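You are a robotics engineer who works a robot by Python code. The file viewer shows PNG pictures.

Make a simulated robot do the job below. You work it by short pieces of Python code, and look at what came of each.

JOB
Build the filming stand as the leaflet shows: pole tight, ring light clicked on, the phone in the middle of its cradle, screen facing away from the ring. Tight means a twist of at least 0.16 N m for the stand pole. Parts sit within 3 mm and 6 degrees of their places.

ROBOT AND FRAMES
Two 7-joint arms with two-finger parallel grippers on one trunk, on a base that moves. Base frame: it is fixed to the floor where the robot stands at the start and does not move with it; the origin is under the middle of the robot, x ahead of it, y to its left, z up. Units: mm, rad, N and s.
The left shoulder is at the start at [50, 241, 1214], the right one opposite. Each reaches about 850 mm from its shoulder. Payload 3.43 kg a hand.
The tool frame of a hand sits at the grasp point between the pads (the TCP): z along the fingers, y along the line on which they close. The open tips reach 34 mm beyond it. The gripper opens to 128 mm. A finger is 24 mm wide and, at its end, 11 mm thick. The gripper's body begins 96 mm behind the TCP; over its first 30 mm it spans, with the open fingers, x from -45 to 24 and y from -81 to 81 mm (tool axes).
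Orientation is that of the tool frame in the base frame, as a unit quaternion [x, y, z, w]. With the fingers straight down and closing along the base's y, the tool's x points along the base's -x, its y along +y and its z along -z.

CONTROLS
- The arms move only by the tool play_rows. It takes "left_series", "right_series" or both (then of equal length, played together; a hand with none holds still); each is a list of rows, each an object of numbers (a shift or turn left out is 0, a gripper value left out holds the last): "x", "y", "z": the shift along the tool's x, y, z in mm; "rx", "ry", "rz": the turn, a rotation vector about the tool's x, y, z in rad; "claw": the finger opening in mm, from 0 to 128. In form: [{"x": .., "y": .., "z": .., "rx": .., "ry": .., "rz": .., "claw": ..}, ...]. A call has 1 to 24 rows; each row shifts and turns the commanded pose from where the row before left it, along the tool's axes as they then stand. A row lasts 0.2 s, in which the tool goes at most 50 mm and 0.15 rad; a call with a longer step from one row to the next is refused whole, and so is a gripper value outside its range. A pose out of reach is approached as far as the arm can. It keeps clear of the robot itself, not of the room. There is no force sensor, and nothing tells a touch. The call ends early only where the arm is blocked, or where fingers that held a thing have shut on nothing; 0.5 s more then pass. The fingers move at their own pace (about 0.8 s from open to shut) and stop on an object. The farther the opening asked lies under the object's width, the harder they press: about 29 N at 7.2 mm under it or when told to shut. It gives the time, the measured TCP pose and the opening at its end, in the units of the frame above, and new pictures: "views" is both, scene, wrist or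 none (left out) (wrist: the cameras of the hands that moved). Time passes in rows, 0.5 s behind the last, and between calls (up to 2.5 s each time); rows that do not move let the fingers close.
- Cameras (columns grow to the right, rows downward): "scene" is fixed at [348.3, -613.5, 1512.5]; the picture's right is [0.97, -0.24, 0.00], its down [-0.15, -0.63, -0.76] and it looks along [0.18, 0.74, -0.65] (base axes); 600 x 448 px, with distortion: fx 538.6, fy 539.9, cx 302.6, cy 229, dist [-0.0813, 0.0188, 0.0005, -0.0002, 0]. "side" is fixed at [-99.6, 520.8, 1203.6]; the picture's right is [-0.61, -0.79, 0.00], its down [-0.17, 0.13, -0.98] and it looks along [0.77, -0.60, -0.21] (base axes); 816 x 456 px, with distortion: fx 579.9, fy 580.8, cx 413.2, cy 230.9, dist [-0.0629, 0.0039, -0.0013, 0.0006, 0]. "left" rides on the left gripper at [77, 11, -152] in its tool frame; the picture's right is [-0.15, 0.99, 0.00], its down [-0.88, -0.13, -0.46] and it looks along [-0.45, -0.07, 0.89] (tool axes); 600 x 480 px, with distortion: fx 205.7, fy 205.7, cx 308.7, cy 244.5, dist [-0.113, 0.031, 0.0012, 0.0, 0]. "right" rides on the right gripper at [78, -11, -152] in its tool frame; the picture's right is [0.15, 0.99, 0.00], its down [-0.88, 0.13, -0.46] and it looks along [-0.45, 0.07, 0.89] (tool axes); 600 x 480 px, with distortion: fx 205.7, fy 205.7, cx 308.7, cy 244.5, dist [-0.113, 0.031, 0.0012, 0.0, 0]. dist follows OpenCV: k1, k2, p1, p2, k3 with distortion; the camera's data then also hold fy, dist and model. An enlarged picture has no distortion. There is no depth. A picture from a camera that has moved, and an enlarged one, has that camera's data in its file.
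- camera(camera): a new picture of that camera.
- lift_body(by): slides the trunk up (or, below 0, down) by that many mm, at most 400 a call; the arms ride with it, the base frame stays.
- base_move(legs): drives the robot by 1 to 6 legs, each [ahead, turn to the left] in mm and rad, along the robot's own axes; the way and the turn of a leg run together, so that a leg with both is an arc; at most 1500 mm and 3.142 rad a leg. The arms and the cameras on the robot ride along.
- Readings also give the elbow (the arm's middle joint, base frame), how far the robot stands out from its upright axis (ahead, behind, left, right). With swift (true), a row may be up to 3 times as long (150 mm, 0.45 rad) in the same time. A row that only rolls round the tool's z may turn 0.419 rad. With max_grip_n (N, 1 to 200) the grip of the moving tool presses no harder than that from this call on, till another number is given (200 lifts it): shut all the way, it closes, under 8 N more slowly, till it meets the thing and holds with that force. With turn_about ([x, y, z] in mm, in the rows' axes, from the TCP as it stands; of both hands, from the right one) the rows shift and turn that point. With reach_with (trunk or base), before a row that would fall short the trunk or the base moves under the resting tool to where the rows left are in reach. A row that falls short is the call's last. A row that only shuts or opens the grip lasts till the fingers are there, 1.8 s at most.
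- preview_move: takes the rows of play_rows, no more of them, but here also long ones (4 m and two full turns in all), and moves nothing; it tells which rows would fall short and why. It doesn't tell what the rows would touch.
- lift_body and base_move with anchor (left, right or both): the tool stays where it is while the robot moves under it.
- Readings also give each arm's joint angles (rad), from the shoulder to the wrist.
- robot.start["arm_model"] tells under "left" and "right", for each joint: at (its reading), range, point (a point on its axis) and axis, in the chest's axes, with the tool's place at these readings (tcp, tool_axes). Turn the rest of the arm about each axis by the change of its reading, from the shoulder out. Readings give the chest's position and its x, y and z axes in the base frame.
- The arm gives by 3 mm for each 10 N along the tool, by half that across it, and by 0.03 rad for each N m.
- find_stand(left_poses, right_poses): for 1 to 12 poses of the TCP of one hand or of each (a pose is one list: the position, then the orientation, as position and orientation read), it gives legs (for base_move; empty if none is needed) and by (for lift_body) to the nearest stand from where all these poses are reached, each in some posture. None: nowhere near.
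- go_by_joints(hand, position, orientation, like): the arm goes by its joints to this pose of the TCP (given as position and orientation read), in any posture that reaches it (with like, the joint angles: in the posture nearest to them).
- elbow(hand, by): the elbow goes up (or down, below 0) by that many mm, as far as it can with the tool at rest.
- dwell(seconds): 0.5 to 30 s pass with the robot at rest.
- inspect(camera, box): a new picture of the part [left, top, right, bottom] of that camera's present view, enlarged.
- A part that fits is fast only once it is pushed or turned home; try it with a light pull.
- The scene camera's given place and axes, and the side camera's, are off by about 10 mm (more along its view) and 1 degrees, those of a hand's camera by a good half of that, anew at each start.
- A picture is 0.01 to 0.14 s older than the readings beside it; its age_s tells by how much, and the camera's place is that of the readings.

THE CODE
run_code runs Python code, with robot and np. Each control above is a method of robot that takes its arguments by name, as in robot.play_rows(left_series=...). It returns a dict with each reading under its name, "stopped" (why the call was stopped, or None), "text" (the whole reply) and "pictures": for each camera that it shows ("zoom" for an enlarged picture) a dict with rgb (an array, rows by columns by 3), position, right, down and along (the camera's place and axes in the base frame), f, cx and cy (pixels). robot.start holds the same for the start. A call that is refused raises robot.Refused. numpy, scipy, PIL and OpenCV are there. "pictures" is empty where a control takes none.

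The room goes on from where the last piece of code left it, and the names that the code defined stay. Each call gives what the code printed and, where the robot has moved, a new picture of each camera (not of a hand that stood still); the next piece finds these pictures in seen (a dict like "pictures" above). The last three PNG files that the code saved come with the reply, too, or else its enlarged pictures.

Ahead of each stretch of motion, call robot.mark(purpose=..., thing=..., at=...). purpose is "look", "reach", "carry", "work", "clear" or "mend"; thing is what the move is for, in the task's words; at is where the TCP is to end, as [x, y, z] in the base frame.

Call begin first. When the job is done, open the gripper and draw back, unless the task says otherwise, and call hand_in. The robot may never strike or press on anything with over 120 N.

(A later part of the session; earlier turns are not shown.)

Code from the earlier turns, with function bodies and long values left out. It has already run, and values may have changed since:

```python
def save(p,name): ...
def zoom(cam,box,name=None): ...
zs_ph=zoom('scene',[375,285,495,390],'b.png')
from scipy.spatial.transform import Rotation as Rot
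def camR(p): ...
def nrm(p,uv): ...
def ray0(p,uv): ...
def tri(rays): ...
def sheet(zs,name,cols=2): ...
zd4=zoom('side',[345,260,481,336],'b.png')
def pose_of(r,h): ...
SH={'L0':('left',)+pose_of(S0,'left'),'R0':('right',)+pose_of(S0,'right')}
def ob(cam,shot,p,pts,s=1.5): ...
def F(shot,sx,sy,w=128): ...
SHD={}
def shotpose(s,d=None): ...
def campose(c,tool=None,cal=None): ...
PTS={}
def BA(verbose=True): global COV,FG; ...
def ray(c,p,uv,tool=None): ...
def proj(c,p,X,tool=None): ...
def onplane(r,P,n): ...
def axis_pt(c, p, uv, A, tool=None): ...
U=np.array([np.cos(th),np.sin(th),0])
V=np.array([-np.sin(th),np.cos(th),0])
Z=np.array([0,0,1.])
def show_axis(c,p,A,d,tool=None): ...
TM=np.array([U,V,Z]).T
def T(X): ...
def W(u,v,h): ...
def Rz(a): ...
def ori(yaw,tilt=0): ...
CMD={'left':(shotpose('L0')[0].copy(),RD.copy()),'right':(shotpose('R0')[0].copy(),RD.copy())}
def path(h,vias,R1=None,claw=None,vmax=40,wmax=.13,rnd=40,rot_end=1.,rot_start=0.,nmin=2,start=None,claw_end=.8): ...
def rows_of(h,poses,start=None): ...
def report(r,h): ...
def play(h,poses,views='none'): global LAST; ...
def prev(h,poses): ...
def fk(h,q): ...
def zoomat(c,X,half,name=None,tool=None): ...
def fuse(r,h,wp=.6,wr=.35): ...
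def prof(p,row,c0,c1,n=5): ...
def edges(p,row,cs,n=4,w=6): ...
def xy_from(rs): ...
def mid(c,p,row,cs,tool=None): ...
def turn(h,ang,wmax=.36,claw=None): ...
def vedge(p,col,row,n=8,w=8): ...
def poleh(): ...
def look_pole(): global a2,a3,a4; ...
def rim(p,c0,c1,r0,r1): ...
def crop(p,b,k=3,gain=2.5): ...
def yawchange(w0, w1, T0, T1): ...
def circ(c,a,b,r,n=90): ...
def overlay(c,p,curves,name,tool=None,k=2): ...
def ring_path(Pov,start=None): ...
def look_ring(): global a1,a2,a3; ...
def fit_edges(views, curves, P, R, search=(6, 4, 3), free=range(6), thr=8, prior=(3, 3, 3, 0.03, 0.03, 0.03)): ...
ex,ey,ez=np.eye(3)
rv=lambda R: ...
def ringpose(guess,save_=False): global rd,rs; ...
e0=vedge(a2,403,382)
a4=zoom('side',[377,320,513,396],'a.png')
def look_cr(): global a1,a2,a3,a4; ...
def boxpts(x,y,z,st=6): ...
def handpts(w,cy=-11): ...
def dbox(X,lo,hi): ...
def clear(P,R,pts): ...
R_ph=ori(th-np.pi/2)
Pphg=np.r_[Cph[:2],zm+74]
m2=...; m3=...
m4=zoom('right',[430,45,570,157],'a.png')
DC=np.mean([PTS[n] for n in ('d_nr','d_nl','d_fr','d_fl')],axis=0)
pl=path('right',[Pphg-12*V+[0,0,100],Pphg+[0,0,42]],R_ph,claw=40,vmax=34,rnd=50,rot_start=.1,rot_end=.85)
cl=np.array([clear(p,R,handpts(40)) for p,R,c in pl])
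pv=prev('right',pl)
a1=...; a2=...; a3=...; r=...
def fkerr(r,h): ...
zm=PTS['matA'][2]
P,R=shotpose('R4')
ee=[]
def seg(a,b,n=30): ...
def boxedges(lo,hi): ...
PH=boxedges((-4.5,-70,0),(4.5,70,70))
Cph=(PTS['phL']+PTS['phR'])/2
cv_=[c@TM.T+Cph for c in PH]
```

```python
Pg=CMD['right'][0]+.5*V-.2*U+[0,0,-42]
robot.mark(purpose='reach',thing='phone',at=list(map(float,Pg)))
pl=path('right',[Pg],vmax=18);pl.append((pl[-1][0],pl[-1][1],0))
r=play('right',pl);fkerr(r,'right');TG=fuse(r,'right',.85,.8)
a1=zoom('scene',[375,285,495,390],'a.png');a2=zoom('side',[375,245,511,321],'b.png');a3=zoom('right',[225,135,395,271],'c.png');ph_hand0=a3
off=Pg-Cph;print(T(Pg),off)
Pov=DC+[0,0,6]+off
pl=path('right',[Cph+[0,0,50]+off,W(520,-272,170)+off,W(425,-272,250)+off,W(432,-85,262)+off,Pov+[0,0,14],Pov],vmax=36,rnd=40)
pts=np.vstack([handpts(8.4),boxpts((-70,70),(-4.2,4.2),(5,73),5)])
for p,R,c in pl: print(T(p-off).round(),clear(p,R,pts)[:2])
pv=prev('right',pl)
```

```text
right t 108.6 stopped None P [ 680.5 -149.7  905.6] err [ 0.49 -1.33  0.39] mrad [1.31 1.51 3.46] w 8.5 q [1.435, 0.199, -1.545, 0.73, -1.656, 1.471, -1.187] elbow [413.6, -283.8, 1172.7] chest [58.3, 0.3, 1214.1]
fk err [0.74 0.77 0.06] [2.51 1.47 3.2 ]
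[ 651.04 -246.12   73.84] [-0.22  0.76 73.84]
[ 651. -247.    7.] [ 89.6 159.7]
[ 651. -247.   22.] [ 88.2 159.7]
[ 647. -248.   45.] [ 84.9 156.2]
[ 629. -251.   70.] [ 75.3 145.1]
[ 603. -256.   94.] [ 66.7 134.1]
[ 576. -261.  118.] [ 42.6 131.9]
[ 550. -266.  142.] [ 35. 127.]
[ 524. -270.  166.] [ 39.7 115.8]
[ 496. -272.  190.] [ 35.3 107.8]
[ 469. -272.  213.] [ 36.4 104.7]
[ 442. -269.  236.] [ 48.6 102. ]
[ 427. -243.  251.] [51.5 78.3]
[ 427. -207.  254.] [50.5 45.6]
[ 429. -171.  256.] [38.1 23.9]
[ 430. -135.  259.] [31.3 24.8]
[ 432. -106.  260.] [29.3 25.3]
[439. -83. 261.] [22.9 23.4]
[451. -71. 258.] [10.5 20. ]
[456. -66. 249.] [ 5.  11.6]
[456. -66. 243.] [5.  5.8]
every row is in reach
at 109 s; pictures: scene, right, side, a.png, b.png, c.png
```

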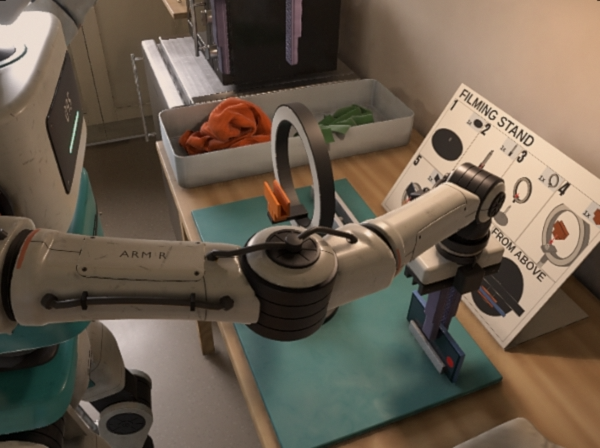

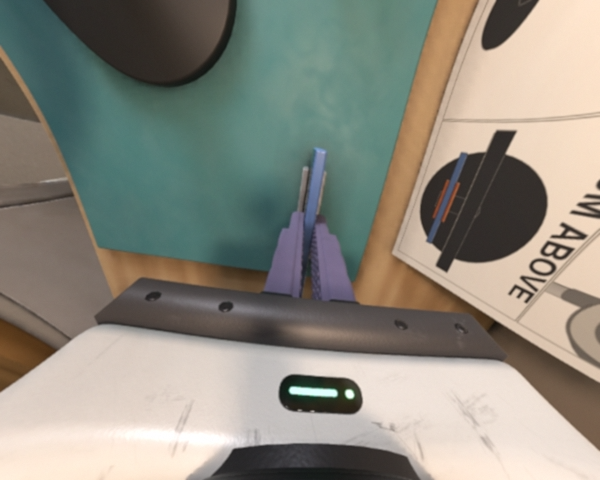

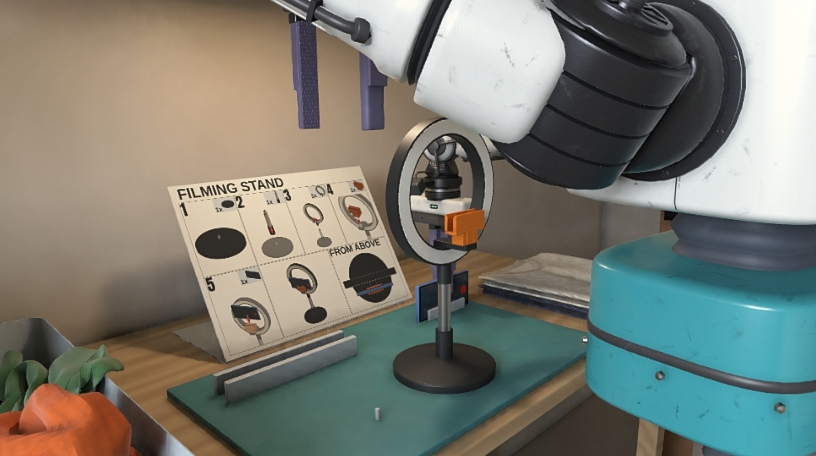

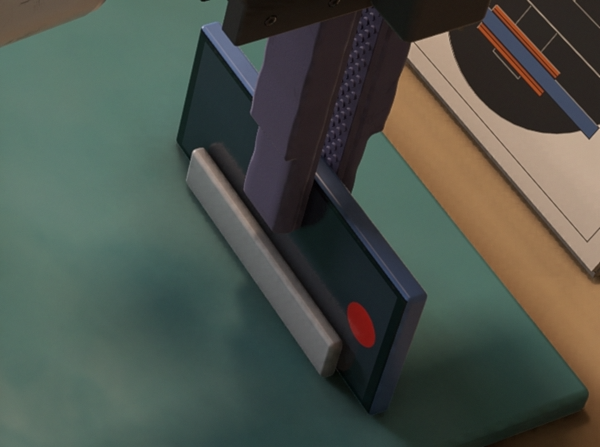

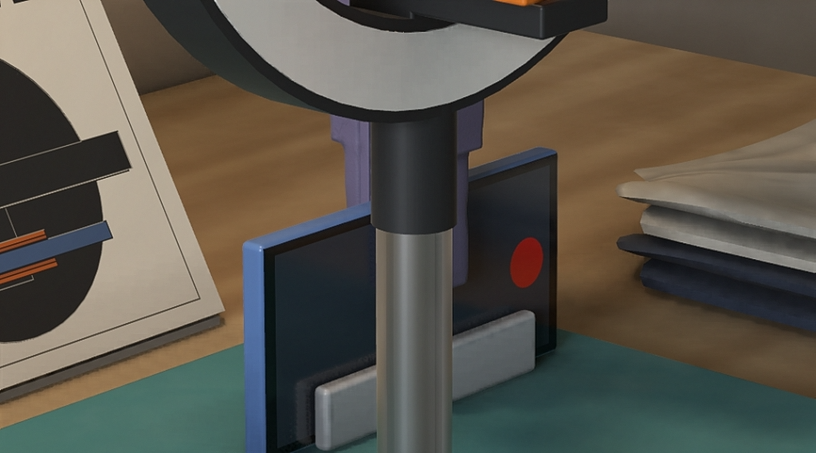

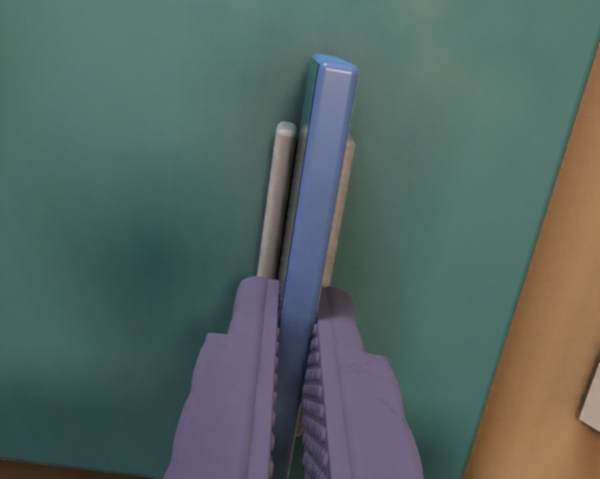

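```python
Pov=DC+[0,0,5]+off-1.2*U-.7*V
pl=path('right',[Cph+[0,0,50]+off,W(520,-272,170)+off,W(425,-272,250)+off,W(432,-85,262)+off,Pov+[0,0,14],Pov],vmax=34,rnd=40)
robot.mark(purpose='carry',thing='phone',at=list(map(float,Pov+[0,0,-27])))
r=play('right',pl);fkerr(r,'right')
def look_ph():
    global a1,a2,a3,a4
    a1=zoom('scene',[226,135,346,225]);a2=zoom('side',[385,145,555,240],'b.png');a3=zoom('right',[262,145,362,225]);a4=zoom('left',[255,235,355,315]);sheet([a1,a4],'a.png');save(a3,'c.png')
look_ph();a5=zoom('right',[225,135,395,271]);print(np.abs(np.asarray(a5['rgb'])[50:80,310:360].astype(float)-np.asarray(ph_hand0['rgb'])[50:80,310:360]).mean(),vedge(a5,335,57,n=3),vedge(ph_hand0,335,57,n=3))
```

```text
right t 113.3 stopped None P [ 460.5    1.3 1147.7] err [0.65 0.38 0.18] mrad [1.1  4.33 4.77] w 8.4 q [2.002, 0.216, -1.546, 1.576, -1.145, 1.681, -0.332] elbow [389.2, -289.2, 1345.1] chest [58.4, 0.3, 1213.7]
fk err [-0.87  0.16  0.13] [0.26 1.83 4.02]
25.942666666666668 55.773575867531065 56.25389619898333
at 113 s; pictures: scene, right, side, b.png, a.png, c.png
```

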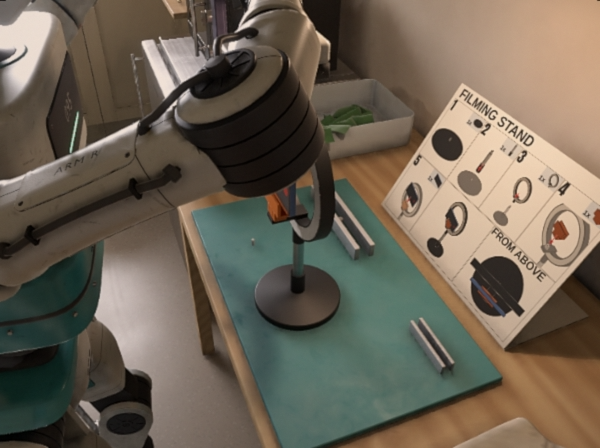

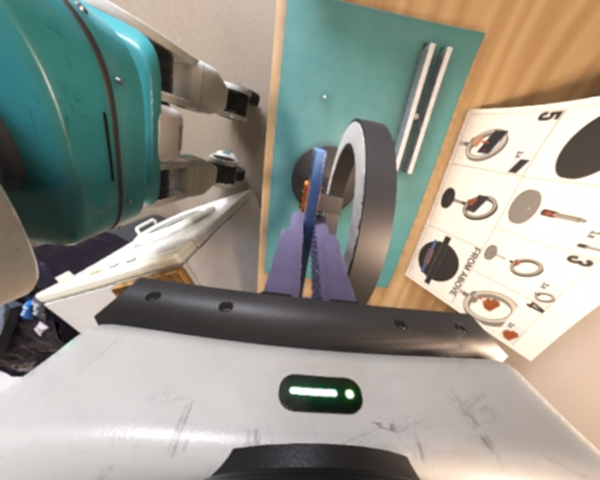

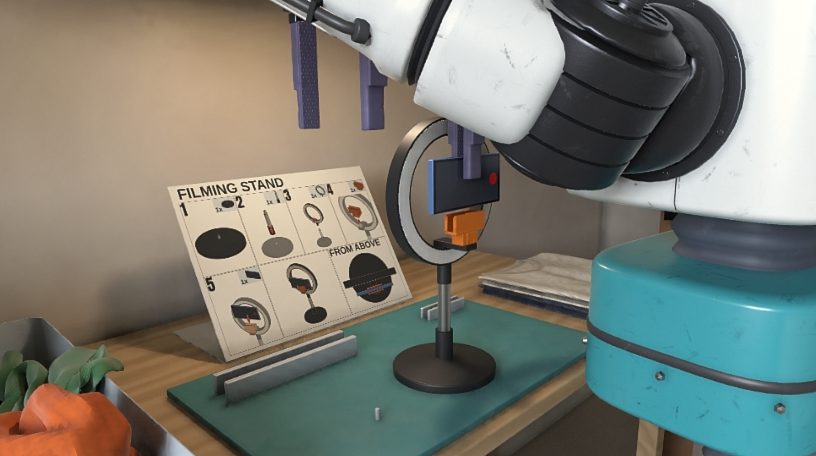

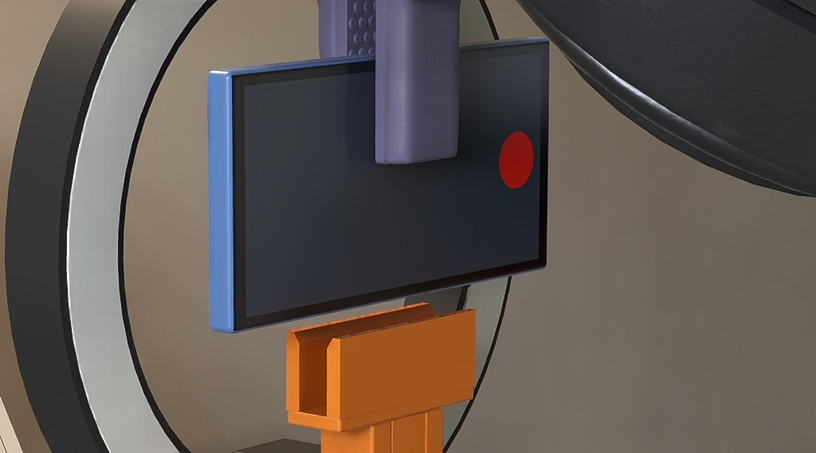

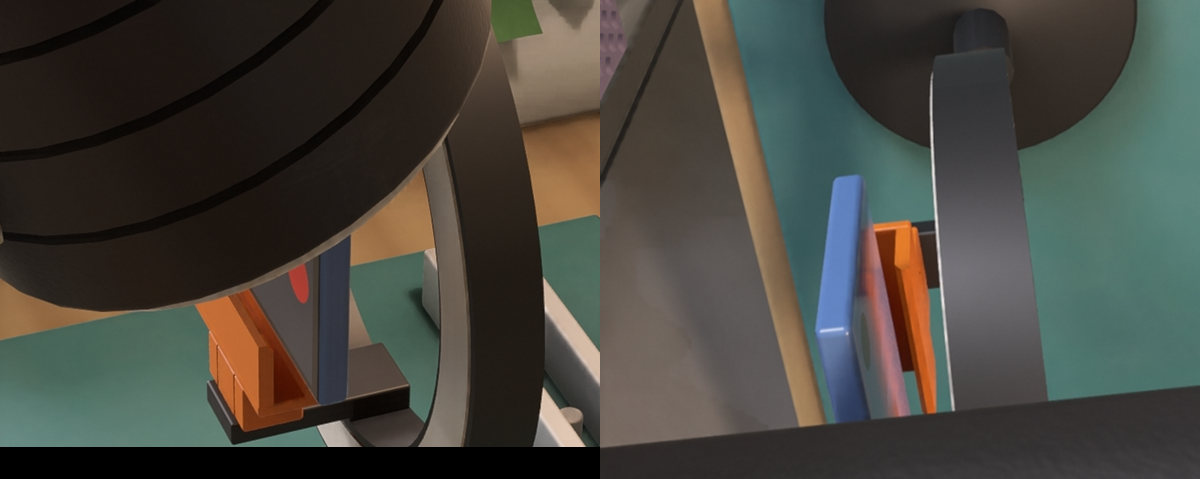

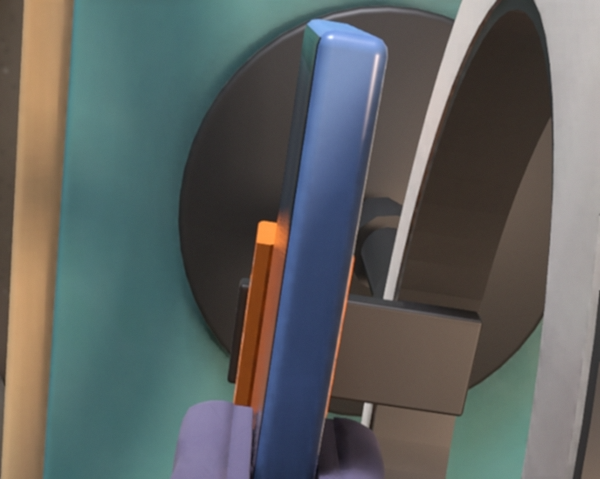

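```python
RT=fuse(r,'right',.85,.8);LT=fuse(r,'left',.85,.8)
# phone: rounded box; silhouettes of vertical edges are modelled by their axis lines and radius
hw,hl,hh,rb=4.2,69.3,68.3,1.2
def phone_curves(c,P,tool=None):
    o=TM.T@(campose(c,tool)[0]-P);out={}
    for sx in(1,-1):
        for sy in(1,-1):
            a=np.array([sx*(hw-rb),sy*(hl-rb),0]);d=(a-o);n=np.array([-d[1],d[0],0]);n/=np.linalg.norm(n);n*=np.sign(n@[sx,sy,0])
            out['v',sx,sy]=seg(a+rb*n+[0,0,3],a+rb*n+[0,0,hh-3],25)
        for sz in(1,-1):
            a=np.array([sx*(hw-rb),0,hh/2+sz*(hh/2-rb)]);d=(a-o);n=np.array([-d[2],0,d[0]]);n/=np.linalg.norm(n);n*=np.sign(n@[sx,0,sz])
            out['h',sx,sz]=seg(a+rb*n-[0,hl-3,0],a+rb*n+[0,hl-3,0],40)
    out['dot']=circ(DOT,ey,ez,7.5,30)
    return out
DOT=TM.T@(PTS['dot']-Cph);print(DOT)
def fit_phone(views,P,names=None):
    cur=[];vs=[]
    for c,p,tool,keys in views:
        pc=phone_curves(c,P,tool);vs.append((c,p,tool,list(range(len(cur),len(cur)+len(keys)))));cur+=[pc[k] for k in keys]
    P,R=fit_edges(vs,cur,P,TM,search=(5,3,2));print('phone',T(P),rv(R))
    if names:
        for (c,p,tool,idx),n in zip(vs,names): overlay(c,p,[cur[i]@R.T+P for i in idx],n,tool)
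    return P,R
KS=[('v',1,1),('v',-1,-1),('h',1,1),('h',-1,-1),'dot']
P00,_=fit_phone([('side',zd4,None,KS[:3]+['dot']),('scene',zs_ph,None,[('v',-1,1),('v',1,-1),('h',1,1),'dot'])],Cph)
Pp_,Rp_=fit_phone([('side',a2,None,KS),('scene',a1,None,[('v',1,-1),'dot'])],RT[0]-(TG[0]-Cph),['b.png','a.png'])
print('rel to cradle top centre',TM.T@(Pp_-DC), 'bias',TM.T@(P00-Cph))
hb=T(Pp_)[2]
print('right cam: phone front-bottom',[T(onplane(ray('right',a3,(edges(a3,rw,[c],n=0,w=3)[0],rw),RT),W(0,0,hb+1.2),Z)) for rw,c in ((50,301),(120,291),(200,280))])
print('cradle outer top',[T(onplane(ray('right',a3,uv,RT),W(0,0,237.45),Z)) for uv in ((256,243),(233.5,400))],'bracket',[T(onplane(ray('right',a3,uv,RT),W(0,0,195.1),Z)) for uv in ((481,321),(463,415))])
```

```text
[ -4.63 -52.82  35.09]
n 203 median 0.4
phone [ 651.12 -246.7     0.67] [-1.61  3.83 -3.79]
n 149 median 0.28
phone [454.92 -66.7  241.22] [-1.78  5.13 -3.58]
rel to cradle top centre [-1.43 -0.35  3.91] bias [-0.03  0.2   0.67]
right cam: phone front-bottom [array([450.77,  -1.53, 242.42]), array([450.79, -13.09, 242.42]), array([450.9 , -27.02, 242.42])]
cradle outer top [array([447.56, -36.28, 237.45]), array([447.38, -67.88, 237.45])] bracket [array([502.43, -53.87, 195.1 ]), array([503.27, -76.92, 195.1 ])]
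at 113 s; pictures: b.png, a.png
```

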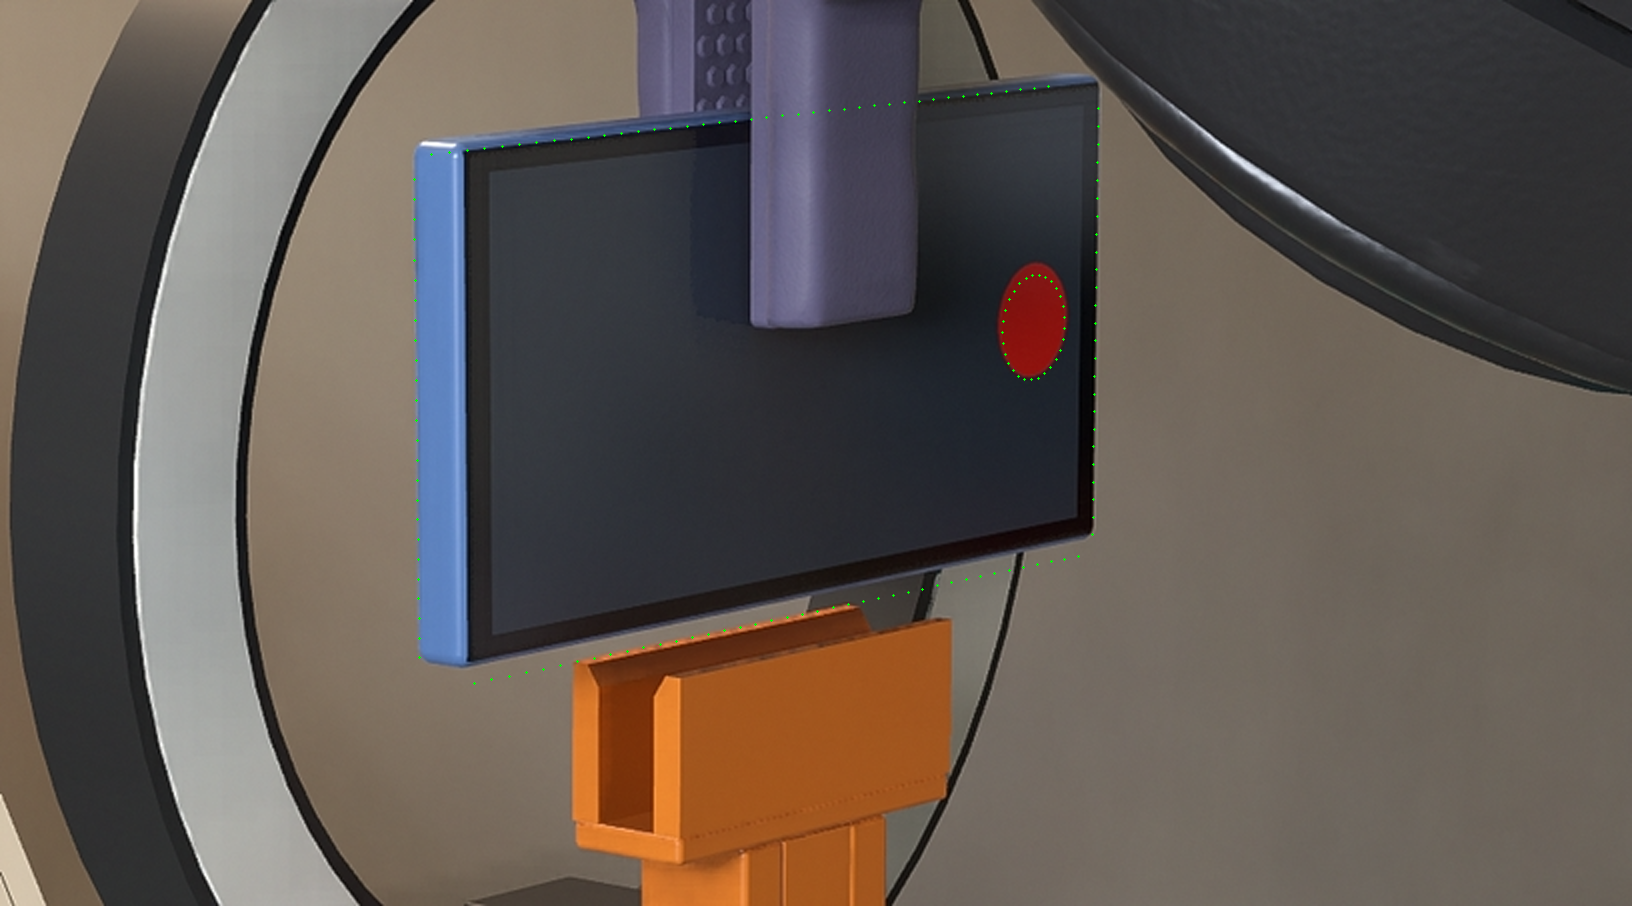

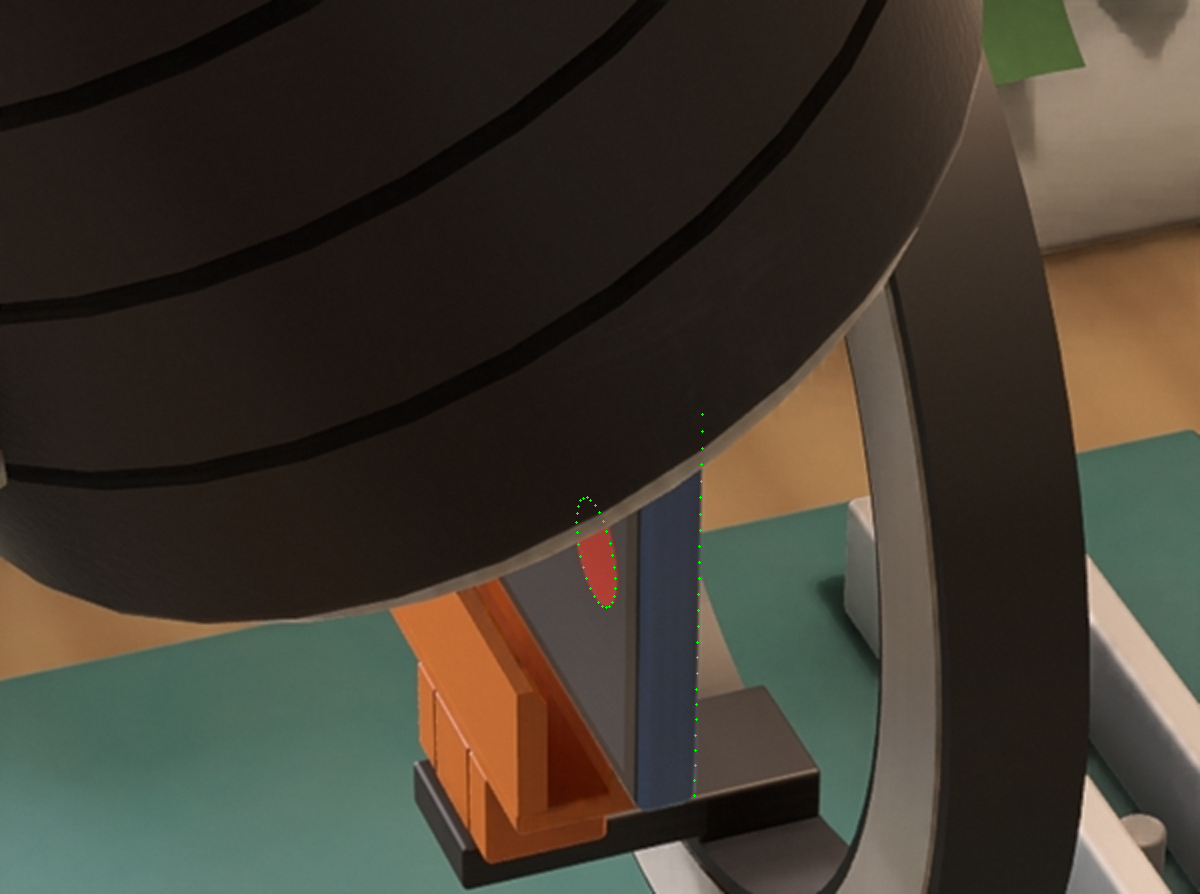

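```python
hh=67.0;DOT=np.array([-4.63,-52.9,33.5])
P0,R0=CMD['right'];d=1.6*U;Pseat=P0+d+[0,0,-28.7]
robot.mark(purpose='carry',thing='phone',at=list(map(float,Pseat)))
pl=[(P0+d*a+[0,0,-z],R0,None) for a,z in [(.6,1.2),(1,3.5),(1,6.5),(1,9.5),(1,12.5),(1,14.5),(1,15.5)]]
r=play('right',pl);fkerr(r,'right');look_ph()
Pp_,Rp_=fit_phone([('side',a2,None,KS),('scene',a1,None,[('v',1,-1),'dot'])],DC+[0,0,-8.8]);print('rel',TM.T@(Pp_-DC))
```

```text
right t 115.0 stopped None P [ 462.4    0.6 1131.7] err [ 0.97 -0.56 -0.32] mrad [1.1  4.34 3.46] w 8.4 q [1.974, 0.222, -1.564, 1.593, -1.171, 1.653, -0.328] elbow [391.5, -287.7, 1333.6] chest [58.4, 0.3, 1213.7]
fk err [ 0.98 -0.4  -0.9 ] [2.55 2.97 0.34]
n 154 median 0.31
phone [457.79 -67.38 227.37] [-2.16  3.74 -4.09]
rel [ 1.44 -1.04 -9.95]
at 115 s; pictures: scene, right, side, b.png, a.png, c.png
```

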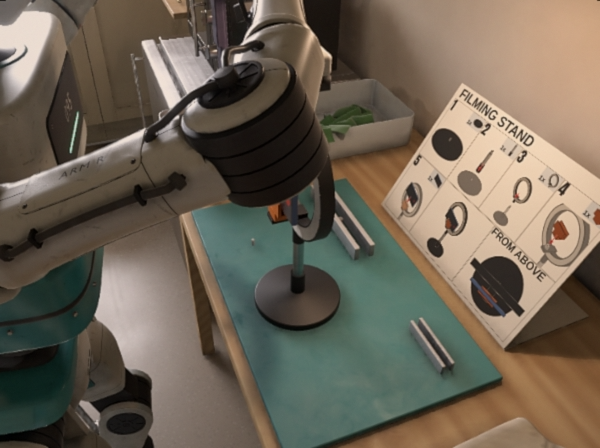

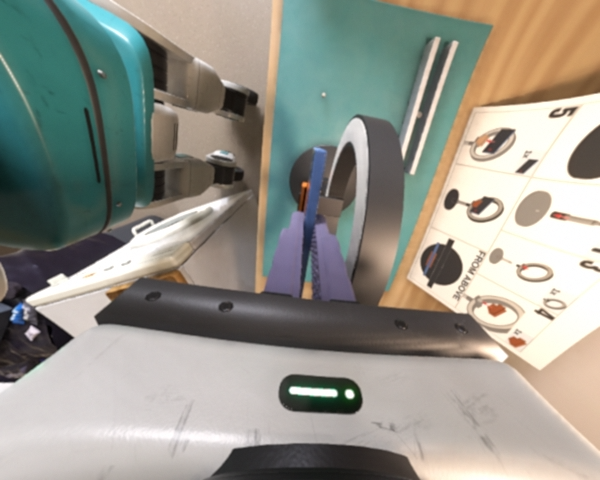

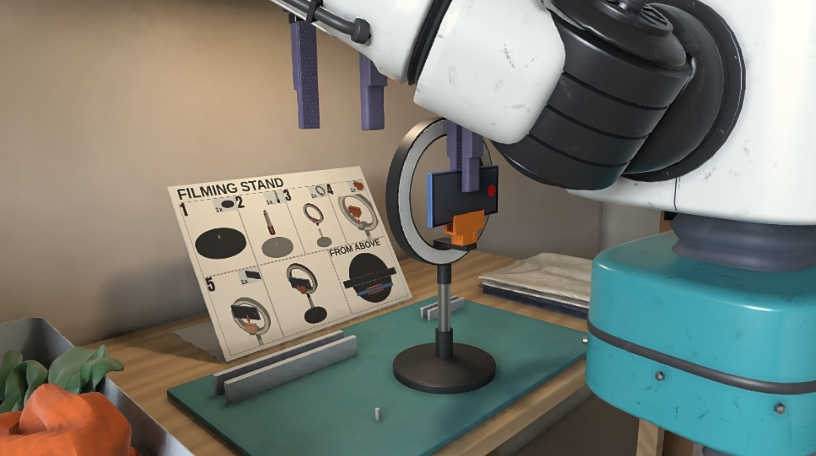

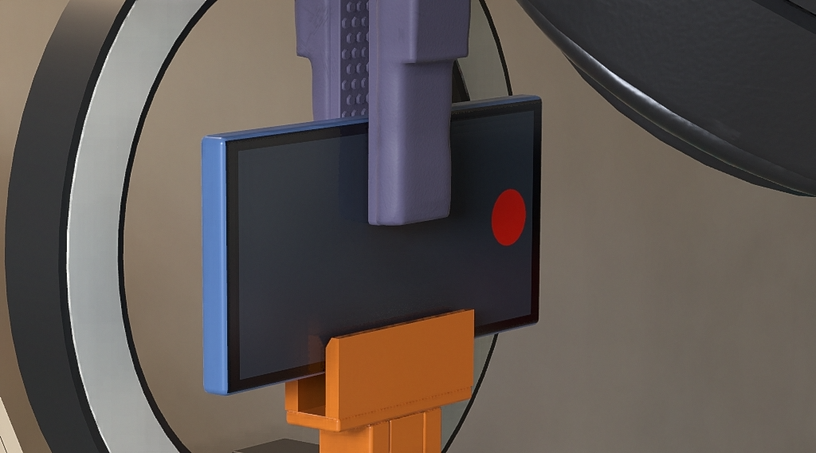

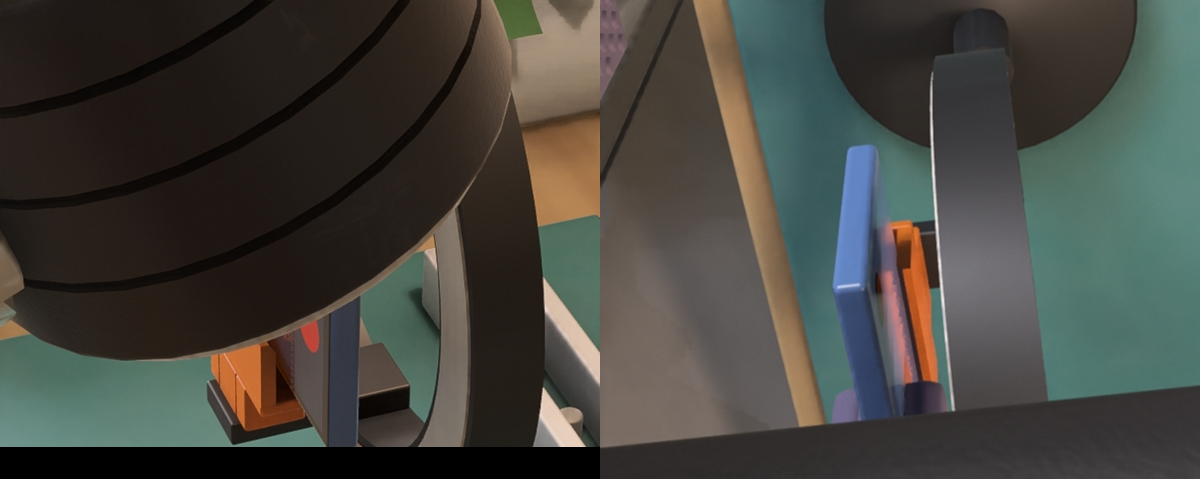

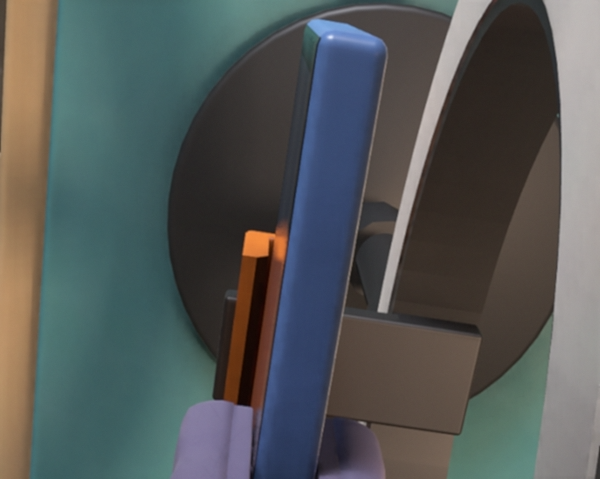

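```python
P0,R0=CMD['right'];d=-1.0*U+.8*V;Pseat=P0+d+[0,0,-12]
robot.mark(purpose='work',thing='phone',at=list(map(float,Pseat)))
pl=[(P0+d*a+[0,0,-z],R0,None) for a,z in [(.6,1.2),(1,3.5),(1,6.5),(1,9.5),(1,12),(1,14),(1,15.5)]]
r=play('right',pl);fkerr(r,'right');look_ph()
Pp_,Rp_=fit_phone([('side',a2,None,KS),('scene',a1,None,[('v',1,-1),'dot'])],DC+[0,0,-21.9]);print('rel',TM.T@(Pp_-DC))
zoom('side',[397,185,533,261],'b.png');
```

```text
right t 116.5 stopped None P [ 460.6    1.  1119.4] err [ 0.27 -0.8   2.88] mrad [1.31 1.51 3.46] w 8.4 q [1.957, 0.223, -1.576, 1.618, -1.189, 1.63, -0.314] elbow [394.7, -289.7, 1329.2] chest [58.9, -0.2, 1214.6]
fk err [0.05 0.35 3.25] [2.04 0.99 2.63]
n 150 median 0.44
phone [456.52 -66.57 215.88] [-2.06  0.34 -4.79]
rel [  0.17  -0.23 -21.43]
at 117 s; pictures: scene, right, side, a.png, c.png, b.png
```

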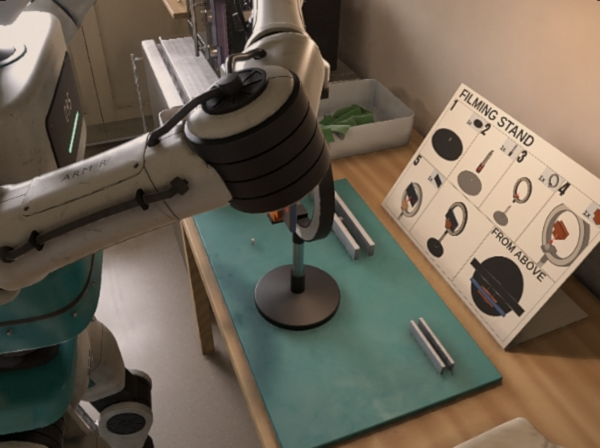

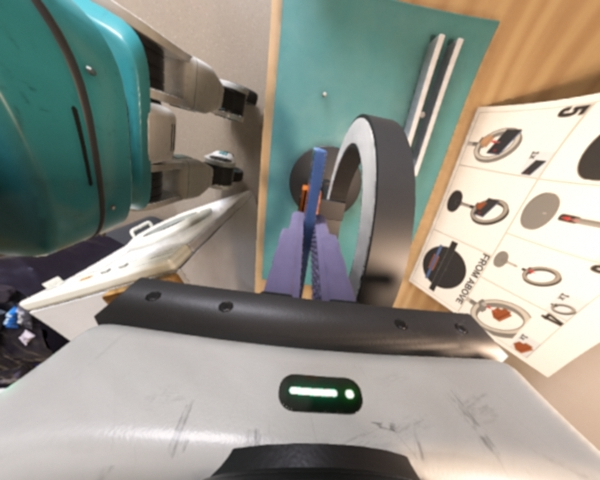

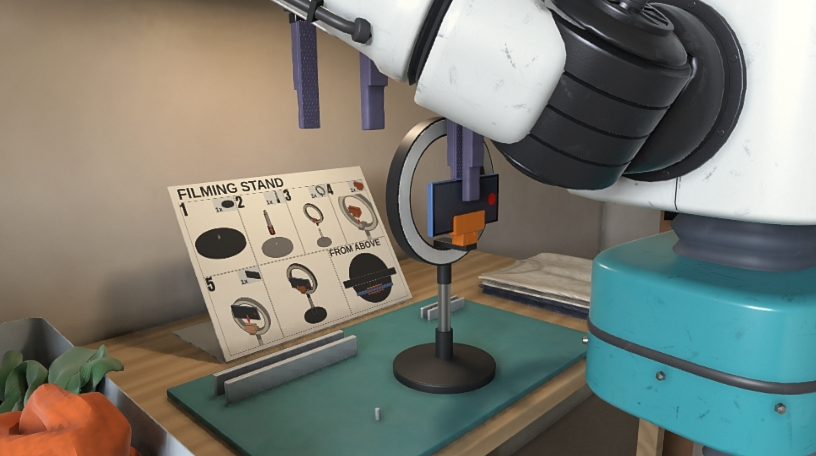

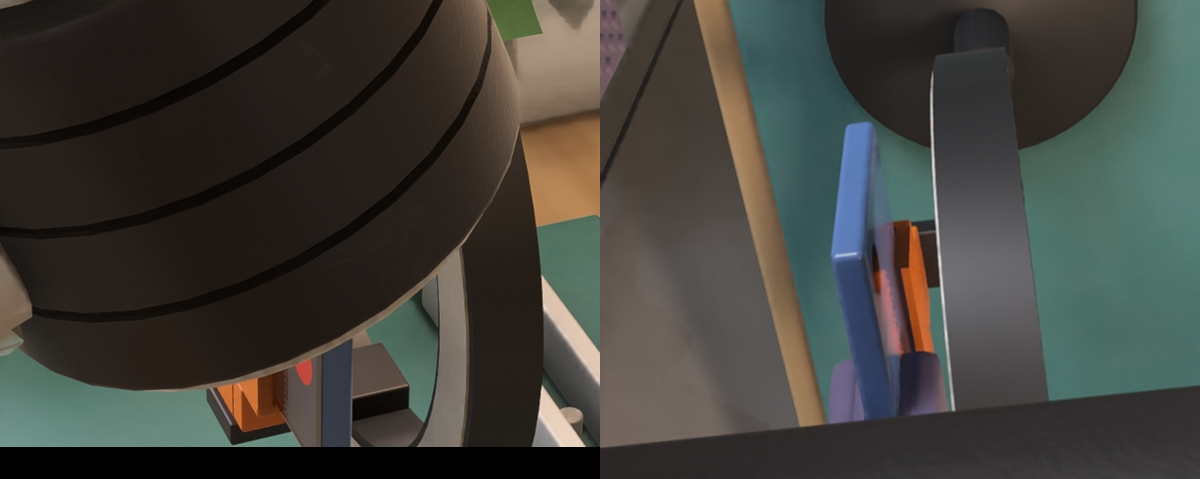

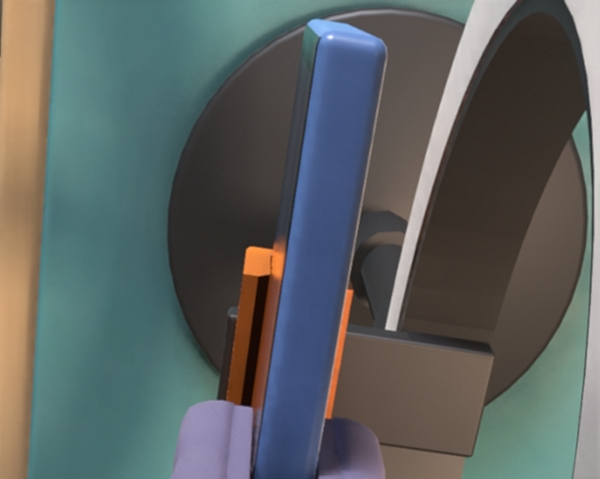

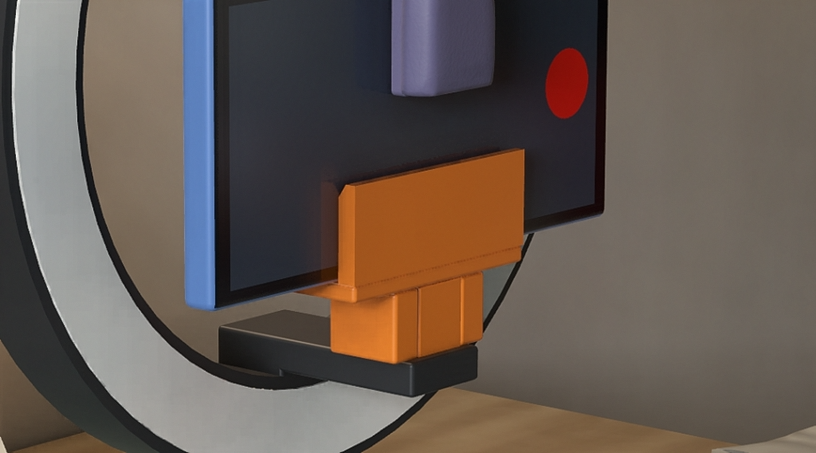

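```python
P0,R0=CMD['right'];P1=P0+[0,0,2.4]-.3*U
Pout=W(365,-215,345)
pl=path('right',[P1+[0,0,56],P1-60*U-15*V+[0,0,60],Pout],start=(P1,R0),vmax=26,rnd=18)
def clear2(P,R,w):
    X=T(handpts(w)@R.T+P);return clear(P,R,handpts(w))[0],round(dbox(X,(452.3,-136,215),(460.7,3,283)),1)
for p,R,c in pl: print(T(p).round(),clear2(p,R,14))
pv=prev('right',pl)
if 'every row is in reach' in pv['text']:
    robot.mark(purpose='clear',thing='phone',at=list(map(float,Pout)))
    r=play('right',[(P1,R0,None),(P1,R0,14)]);fkerr(r,'right')
    if not r['stopped'] and 12.5<r['right_width']<15.5:
        r=play('right',pl)
    a1=zoom('scene',[226,135,346,225],'a.png');a2=zoom('side',[385,160,555,255],'b.png');a3=zoom('side',[360,110,530,400],'c.png')
```

```text
[455. -65. 294.] (np.float64(3.1), np.float64(1.7))
[455. -65. 308.] (np.float64(3.1), np.float64(1.7))
[455. -66. 331.] (np.float64(3.7), np.float64(14.4))
[438. -70. 345.] (np.float64(20.8), np.float64(27.7))
[414. -76. 346.] (np.float64(44.2), np.float64(35.5))
[395. -89. 347.] (np.float64(63.6), np.float64(49.7))
[ 388. -112.  347.] (np.float64(70.3), np.float64(54.9))
[ 383. -136.  347.] (np.float64(76.4), np.float64(59.2))
[ 378. -159.  346.] (np.float64(84.6), np.float64(64.7))
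[ 372. -182.  346.] (np.float64(92.9), np.float64(76.3))
[ 369. -199.  345.] (np.float64(100.3), np.float64(88.0))
[ 366. -210.  345.] (np.float64(106.2), np.float64(96.4))
[ 365. -215.  345.] (np.float64(109.0), np.float64(100.4))
every row is in reach
right t 117.5 stopped None P [ 462.     1.7 1117.2] err [ 1.97 -0.06 -1.72] mrad [ 0.   -0.    3.46] w 14.0 q [1.955, 0.225, -1.578, 1.621, -1.192, 1.628, -0.312] elbow [394.7, -289.7, 1329.2] chest [59.9, -0.1, 1213.4]
fk err [ 0.7  -0.32 -1.8 ] [1.34 0.17 0.65]
right t 120.6 stopped None P [ 393.7 -159.6 1176.3] err [ 1.21 -0.23 -0.06] mrad [2.61 3.03 3.46] w 14.0 q [2.066, 0.757, -1.44, 2.032, -1.021, 1.81, -0.353] elbow [317.3, -440.2, 1330.2] chest [59.7, -0.1, 1213.7]
at 121 s; pictures: scene, right, side, a.png, b.png, c.png
```

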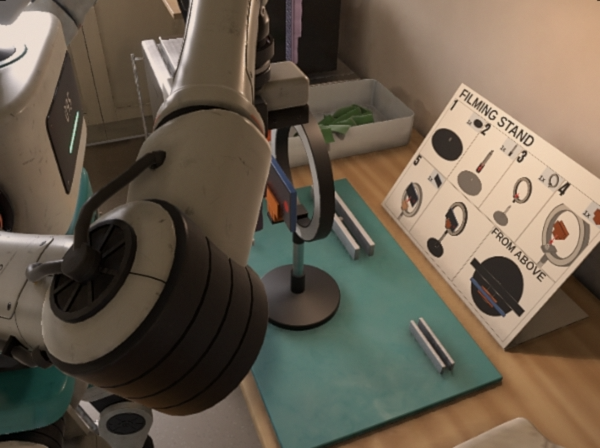

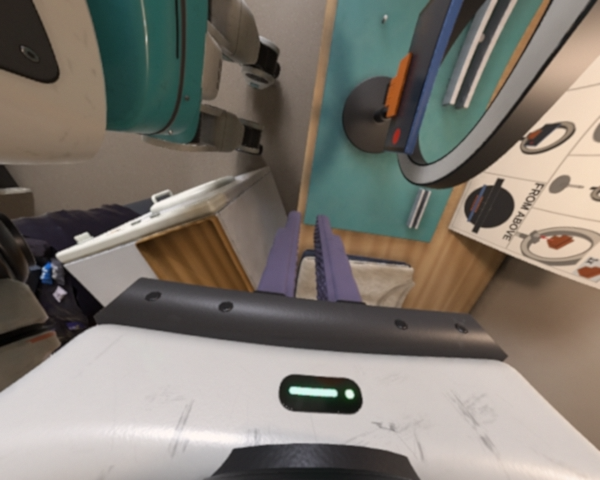

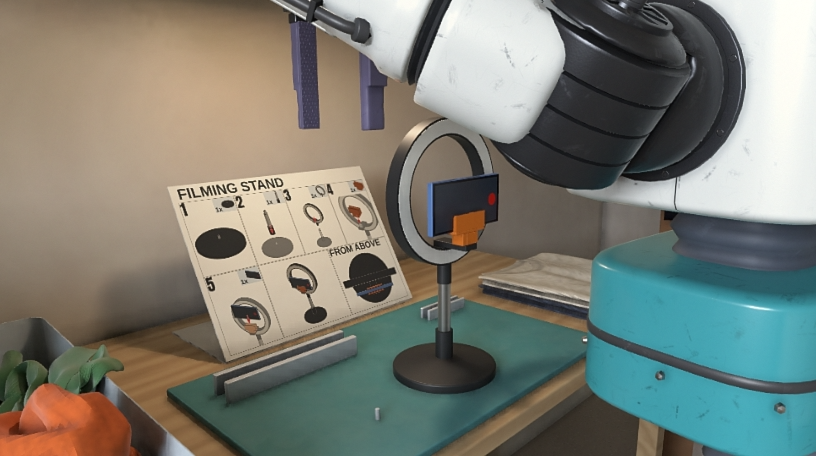

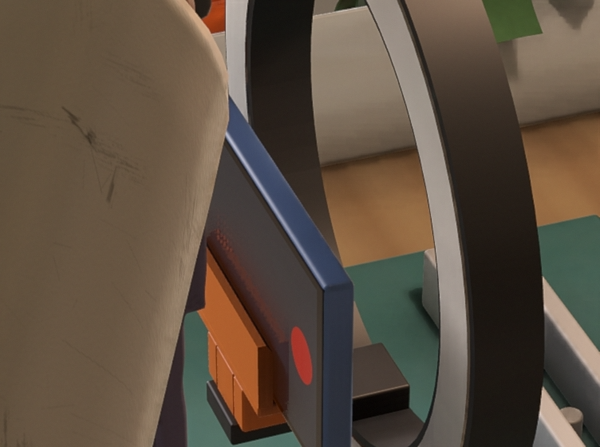

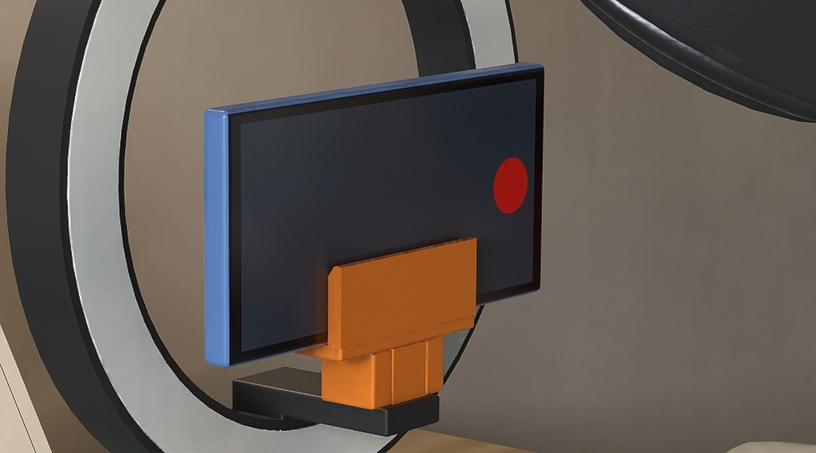

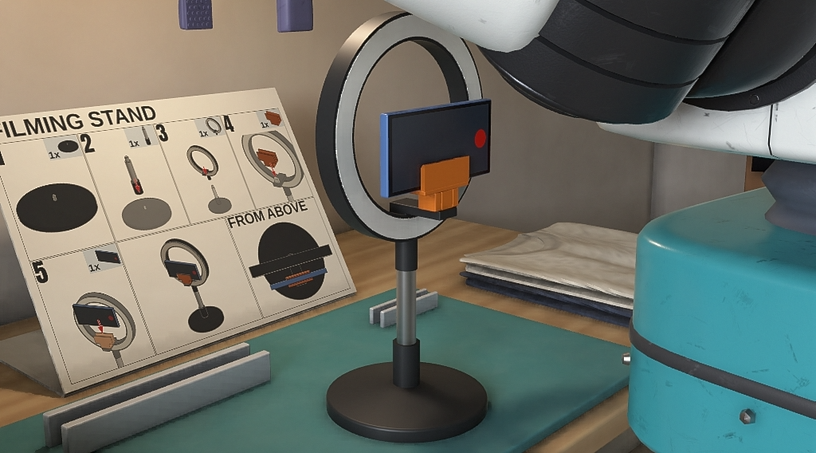

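```python
robot.mark(purpose='clear',thing='phone',at=list(map(float,CMD['right'][0])))
r=play('right',[(CMD['right'][0],CMD['right'][1],100)])
a1=zoom('scene',[226,150,346,240]);a2=zoom('side',[385,160,555,255])
Pp_,Rp_=fit_phone([('side',a2,None,KS),('scene',a1,None,[('v',1,-1),('h',1,1),'dot'])],Pp_,['b.png','a.png'])
print('phone rel cradle',TM.T@(Pp_-DC),'rel peg',TM.T@(Pp_-PTS['peg2']),'centre rel peg',TM.T@(Pp_+Rp_@[0,0,33.5]-PTS['peg2']))
z=zoom('side',[377,220,513,296]);print('ring socket row',vedge(z,403,382),'was',e0)
z=zoom('side',[377,300,513,376]);print('pole sleeve row',vedge(z,406,186),'was 186.86')
zoom('right',[330,0,530,160],'c.png');
```

```text
right t 122.1 stopped None P [ 393.5 -159.6 1176.1] err [ 1.01 -0.23 -0.26] mrad [2.61 3.03 3.46] w 100.2 q [2.066, 0.757, -1.44, 2.032, -1.021, 1.81, -0.351] elbow [317.3, -440.2, 1330.2] chest [59.7, -0.1, 1213.7]
n 173 median 0.37
phone [456.38 -66.19 216.1 ] [-2.99 -5.17 -4.45]
phone rel cradle [  0.02   0.15 -21.21] rel peg [-0.24 -0.07  7.06] centre rel peg [-0.41  0.03 40.56]
ring socket row 382.9377001024345 was 382.8873902317453
pole sleeve row 187.10506257603043 was 186.86
at 122 s; pictures: scene, right, side, b.png, a.png, c.png
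```

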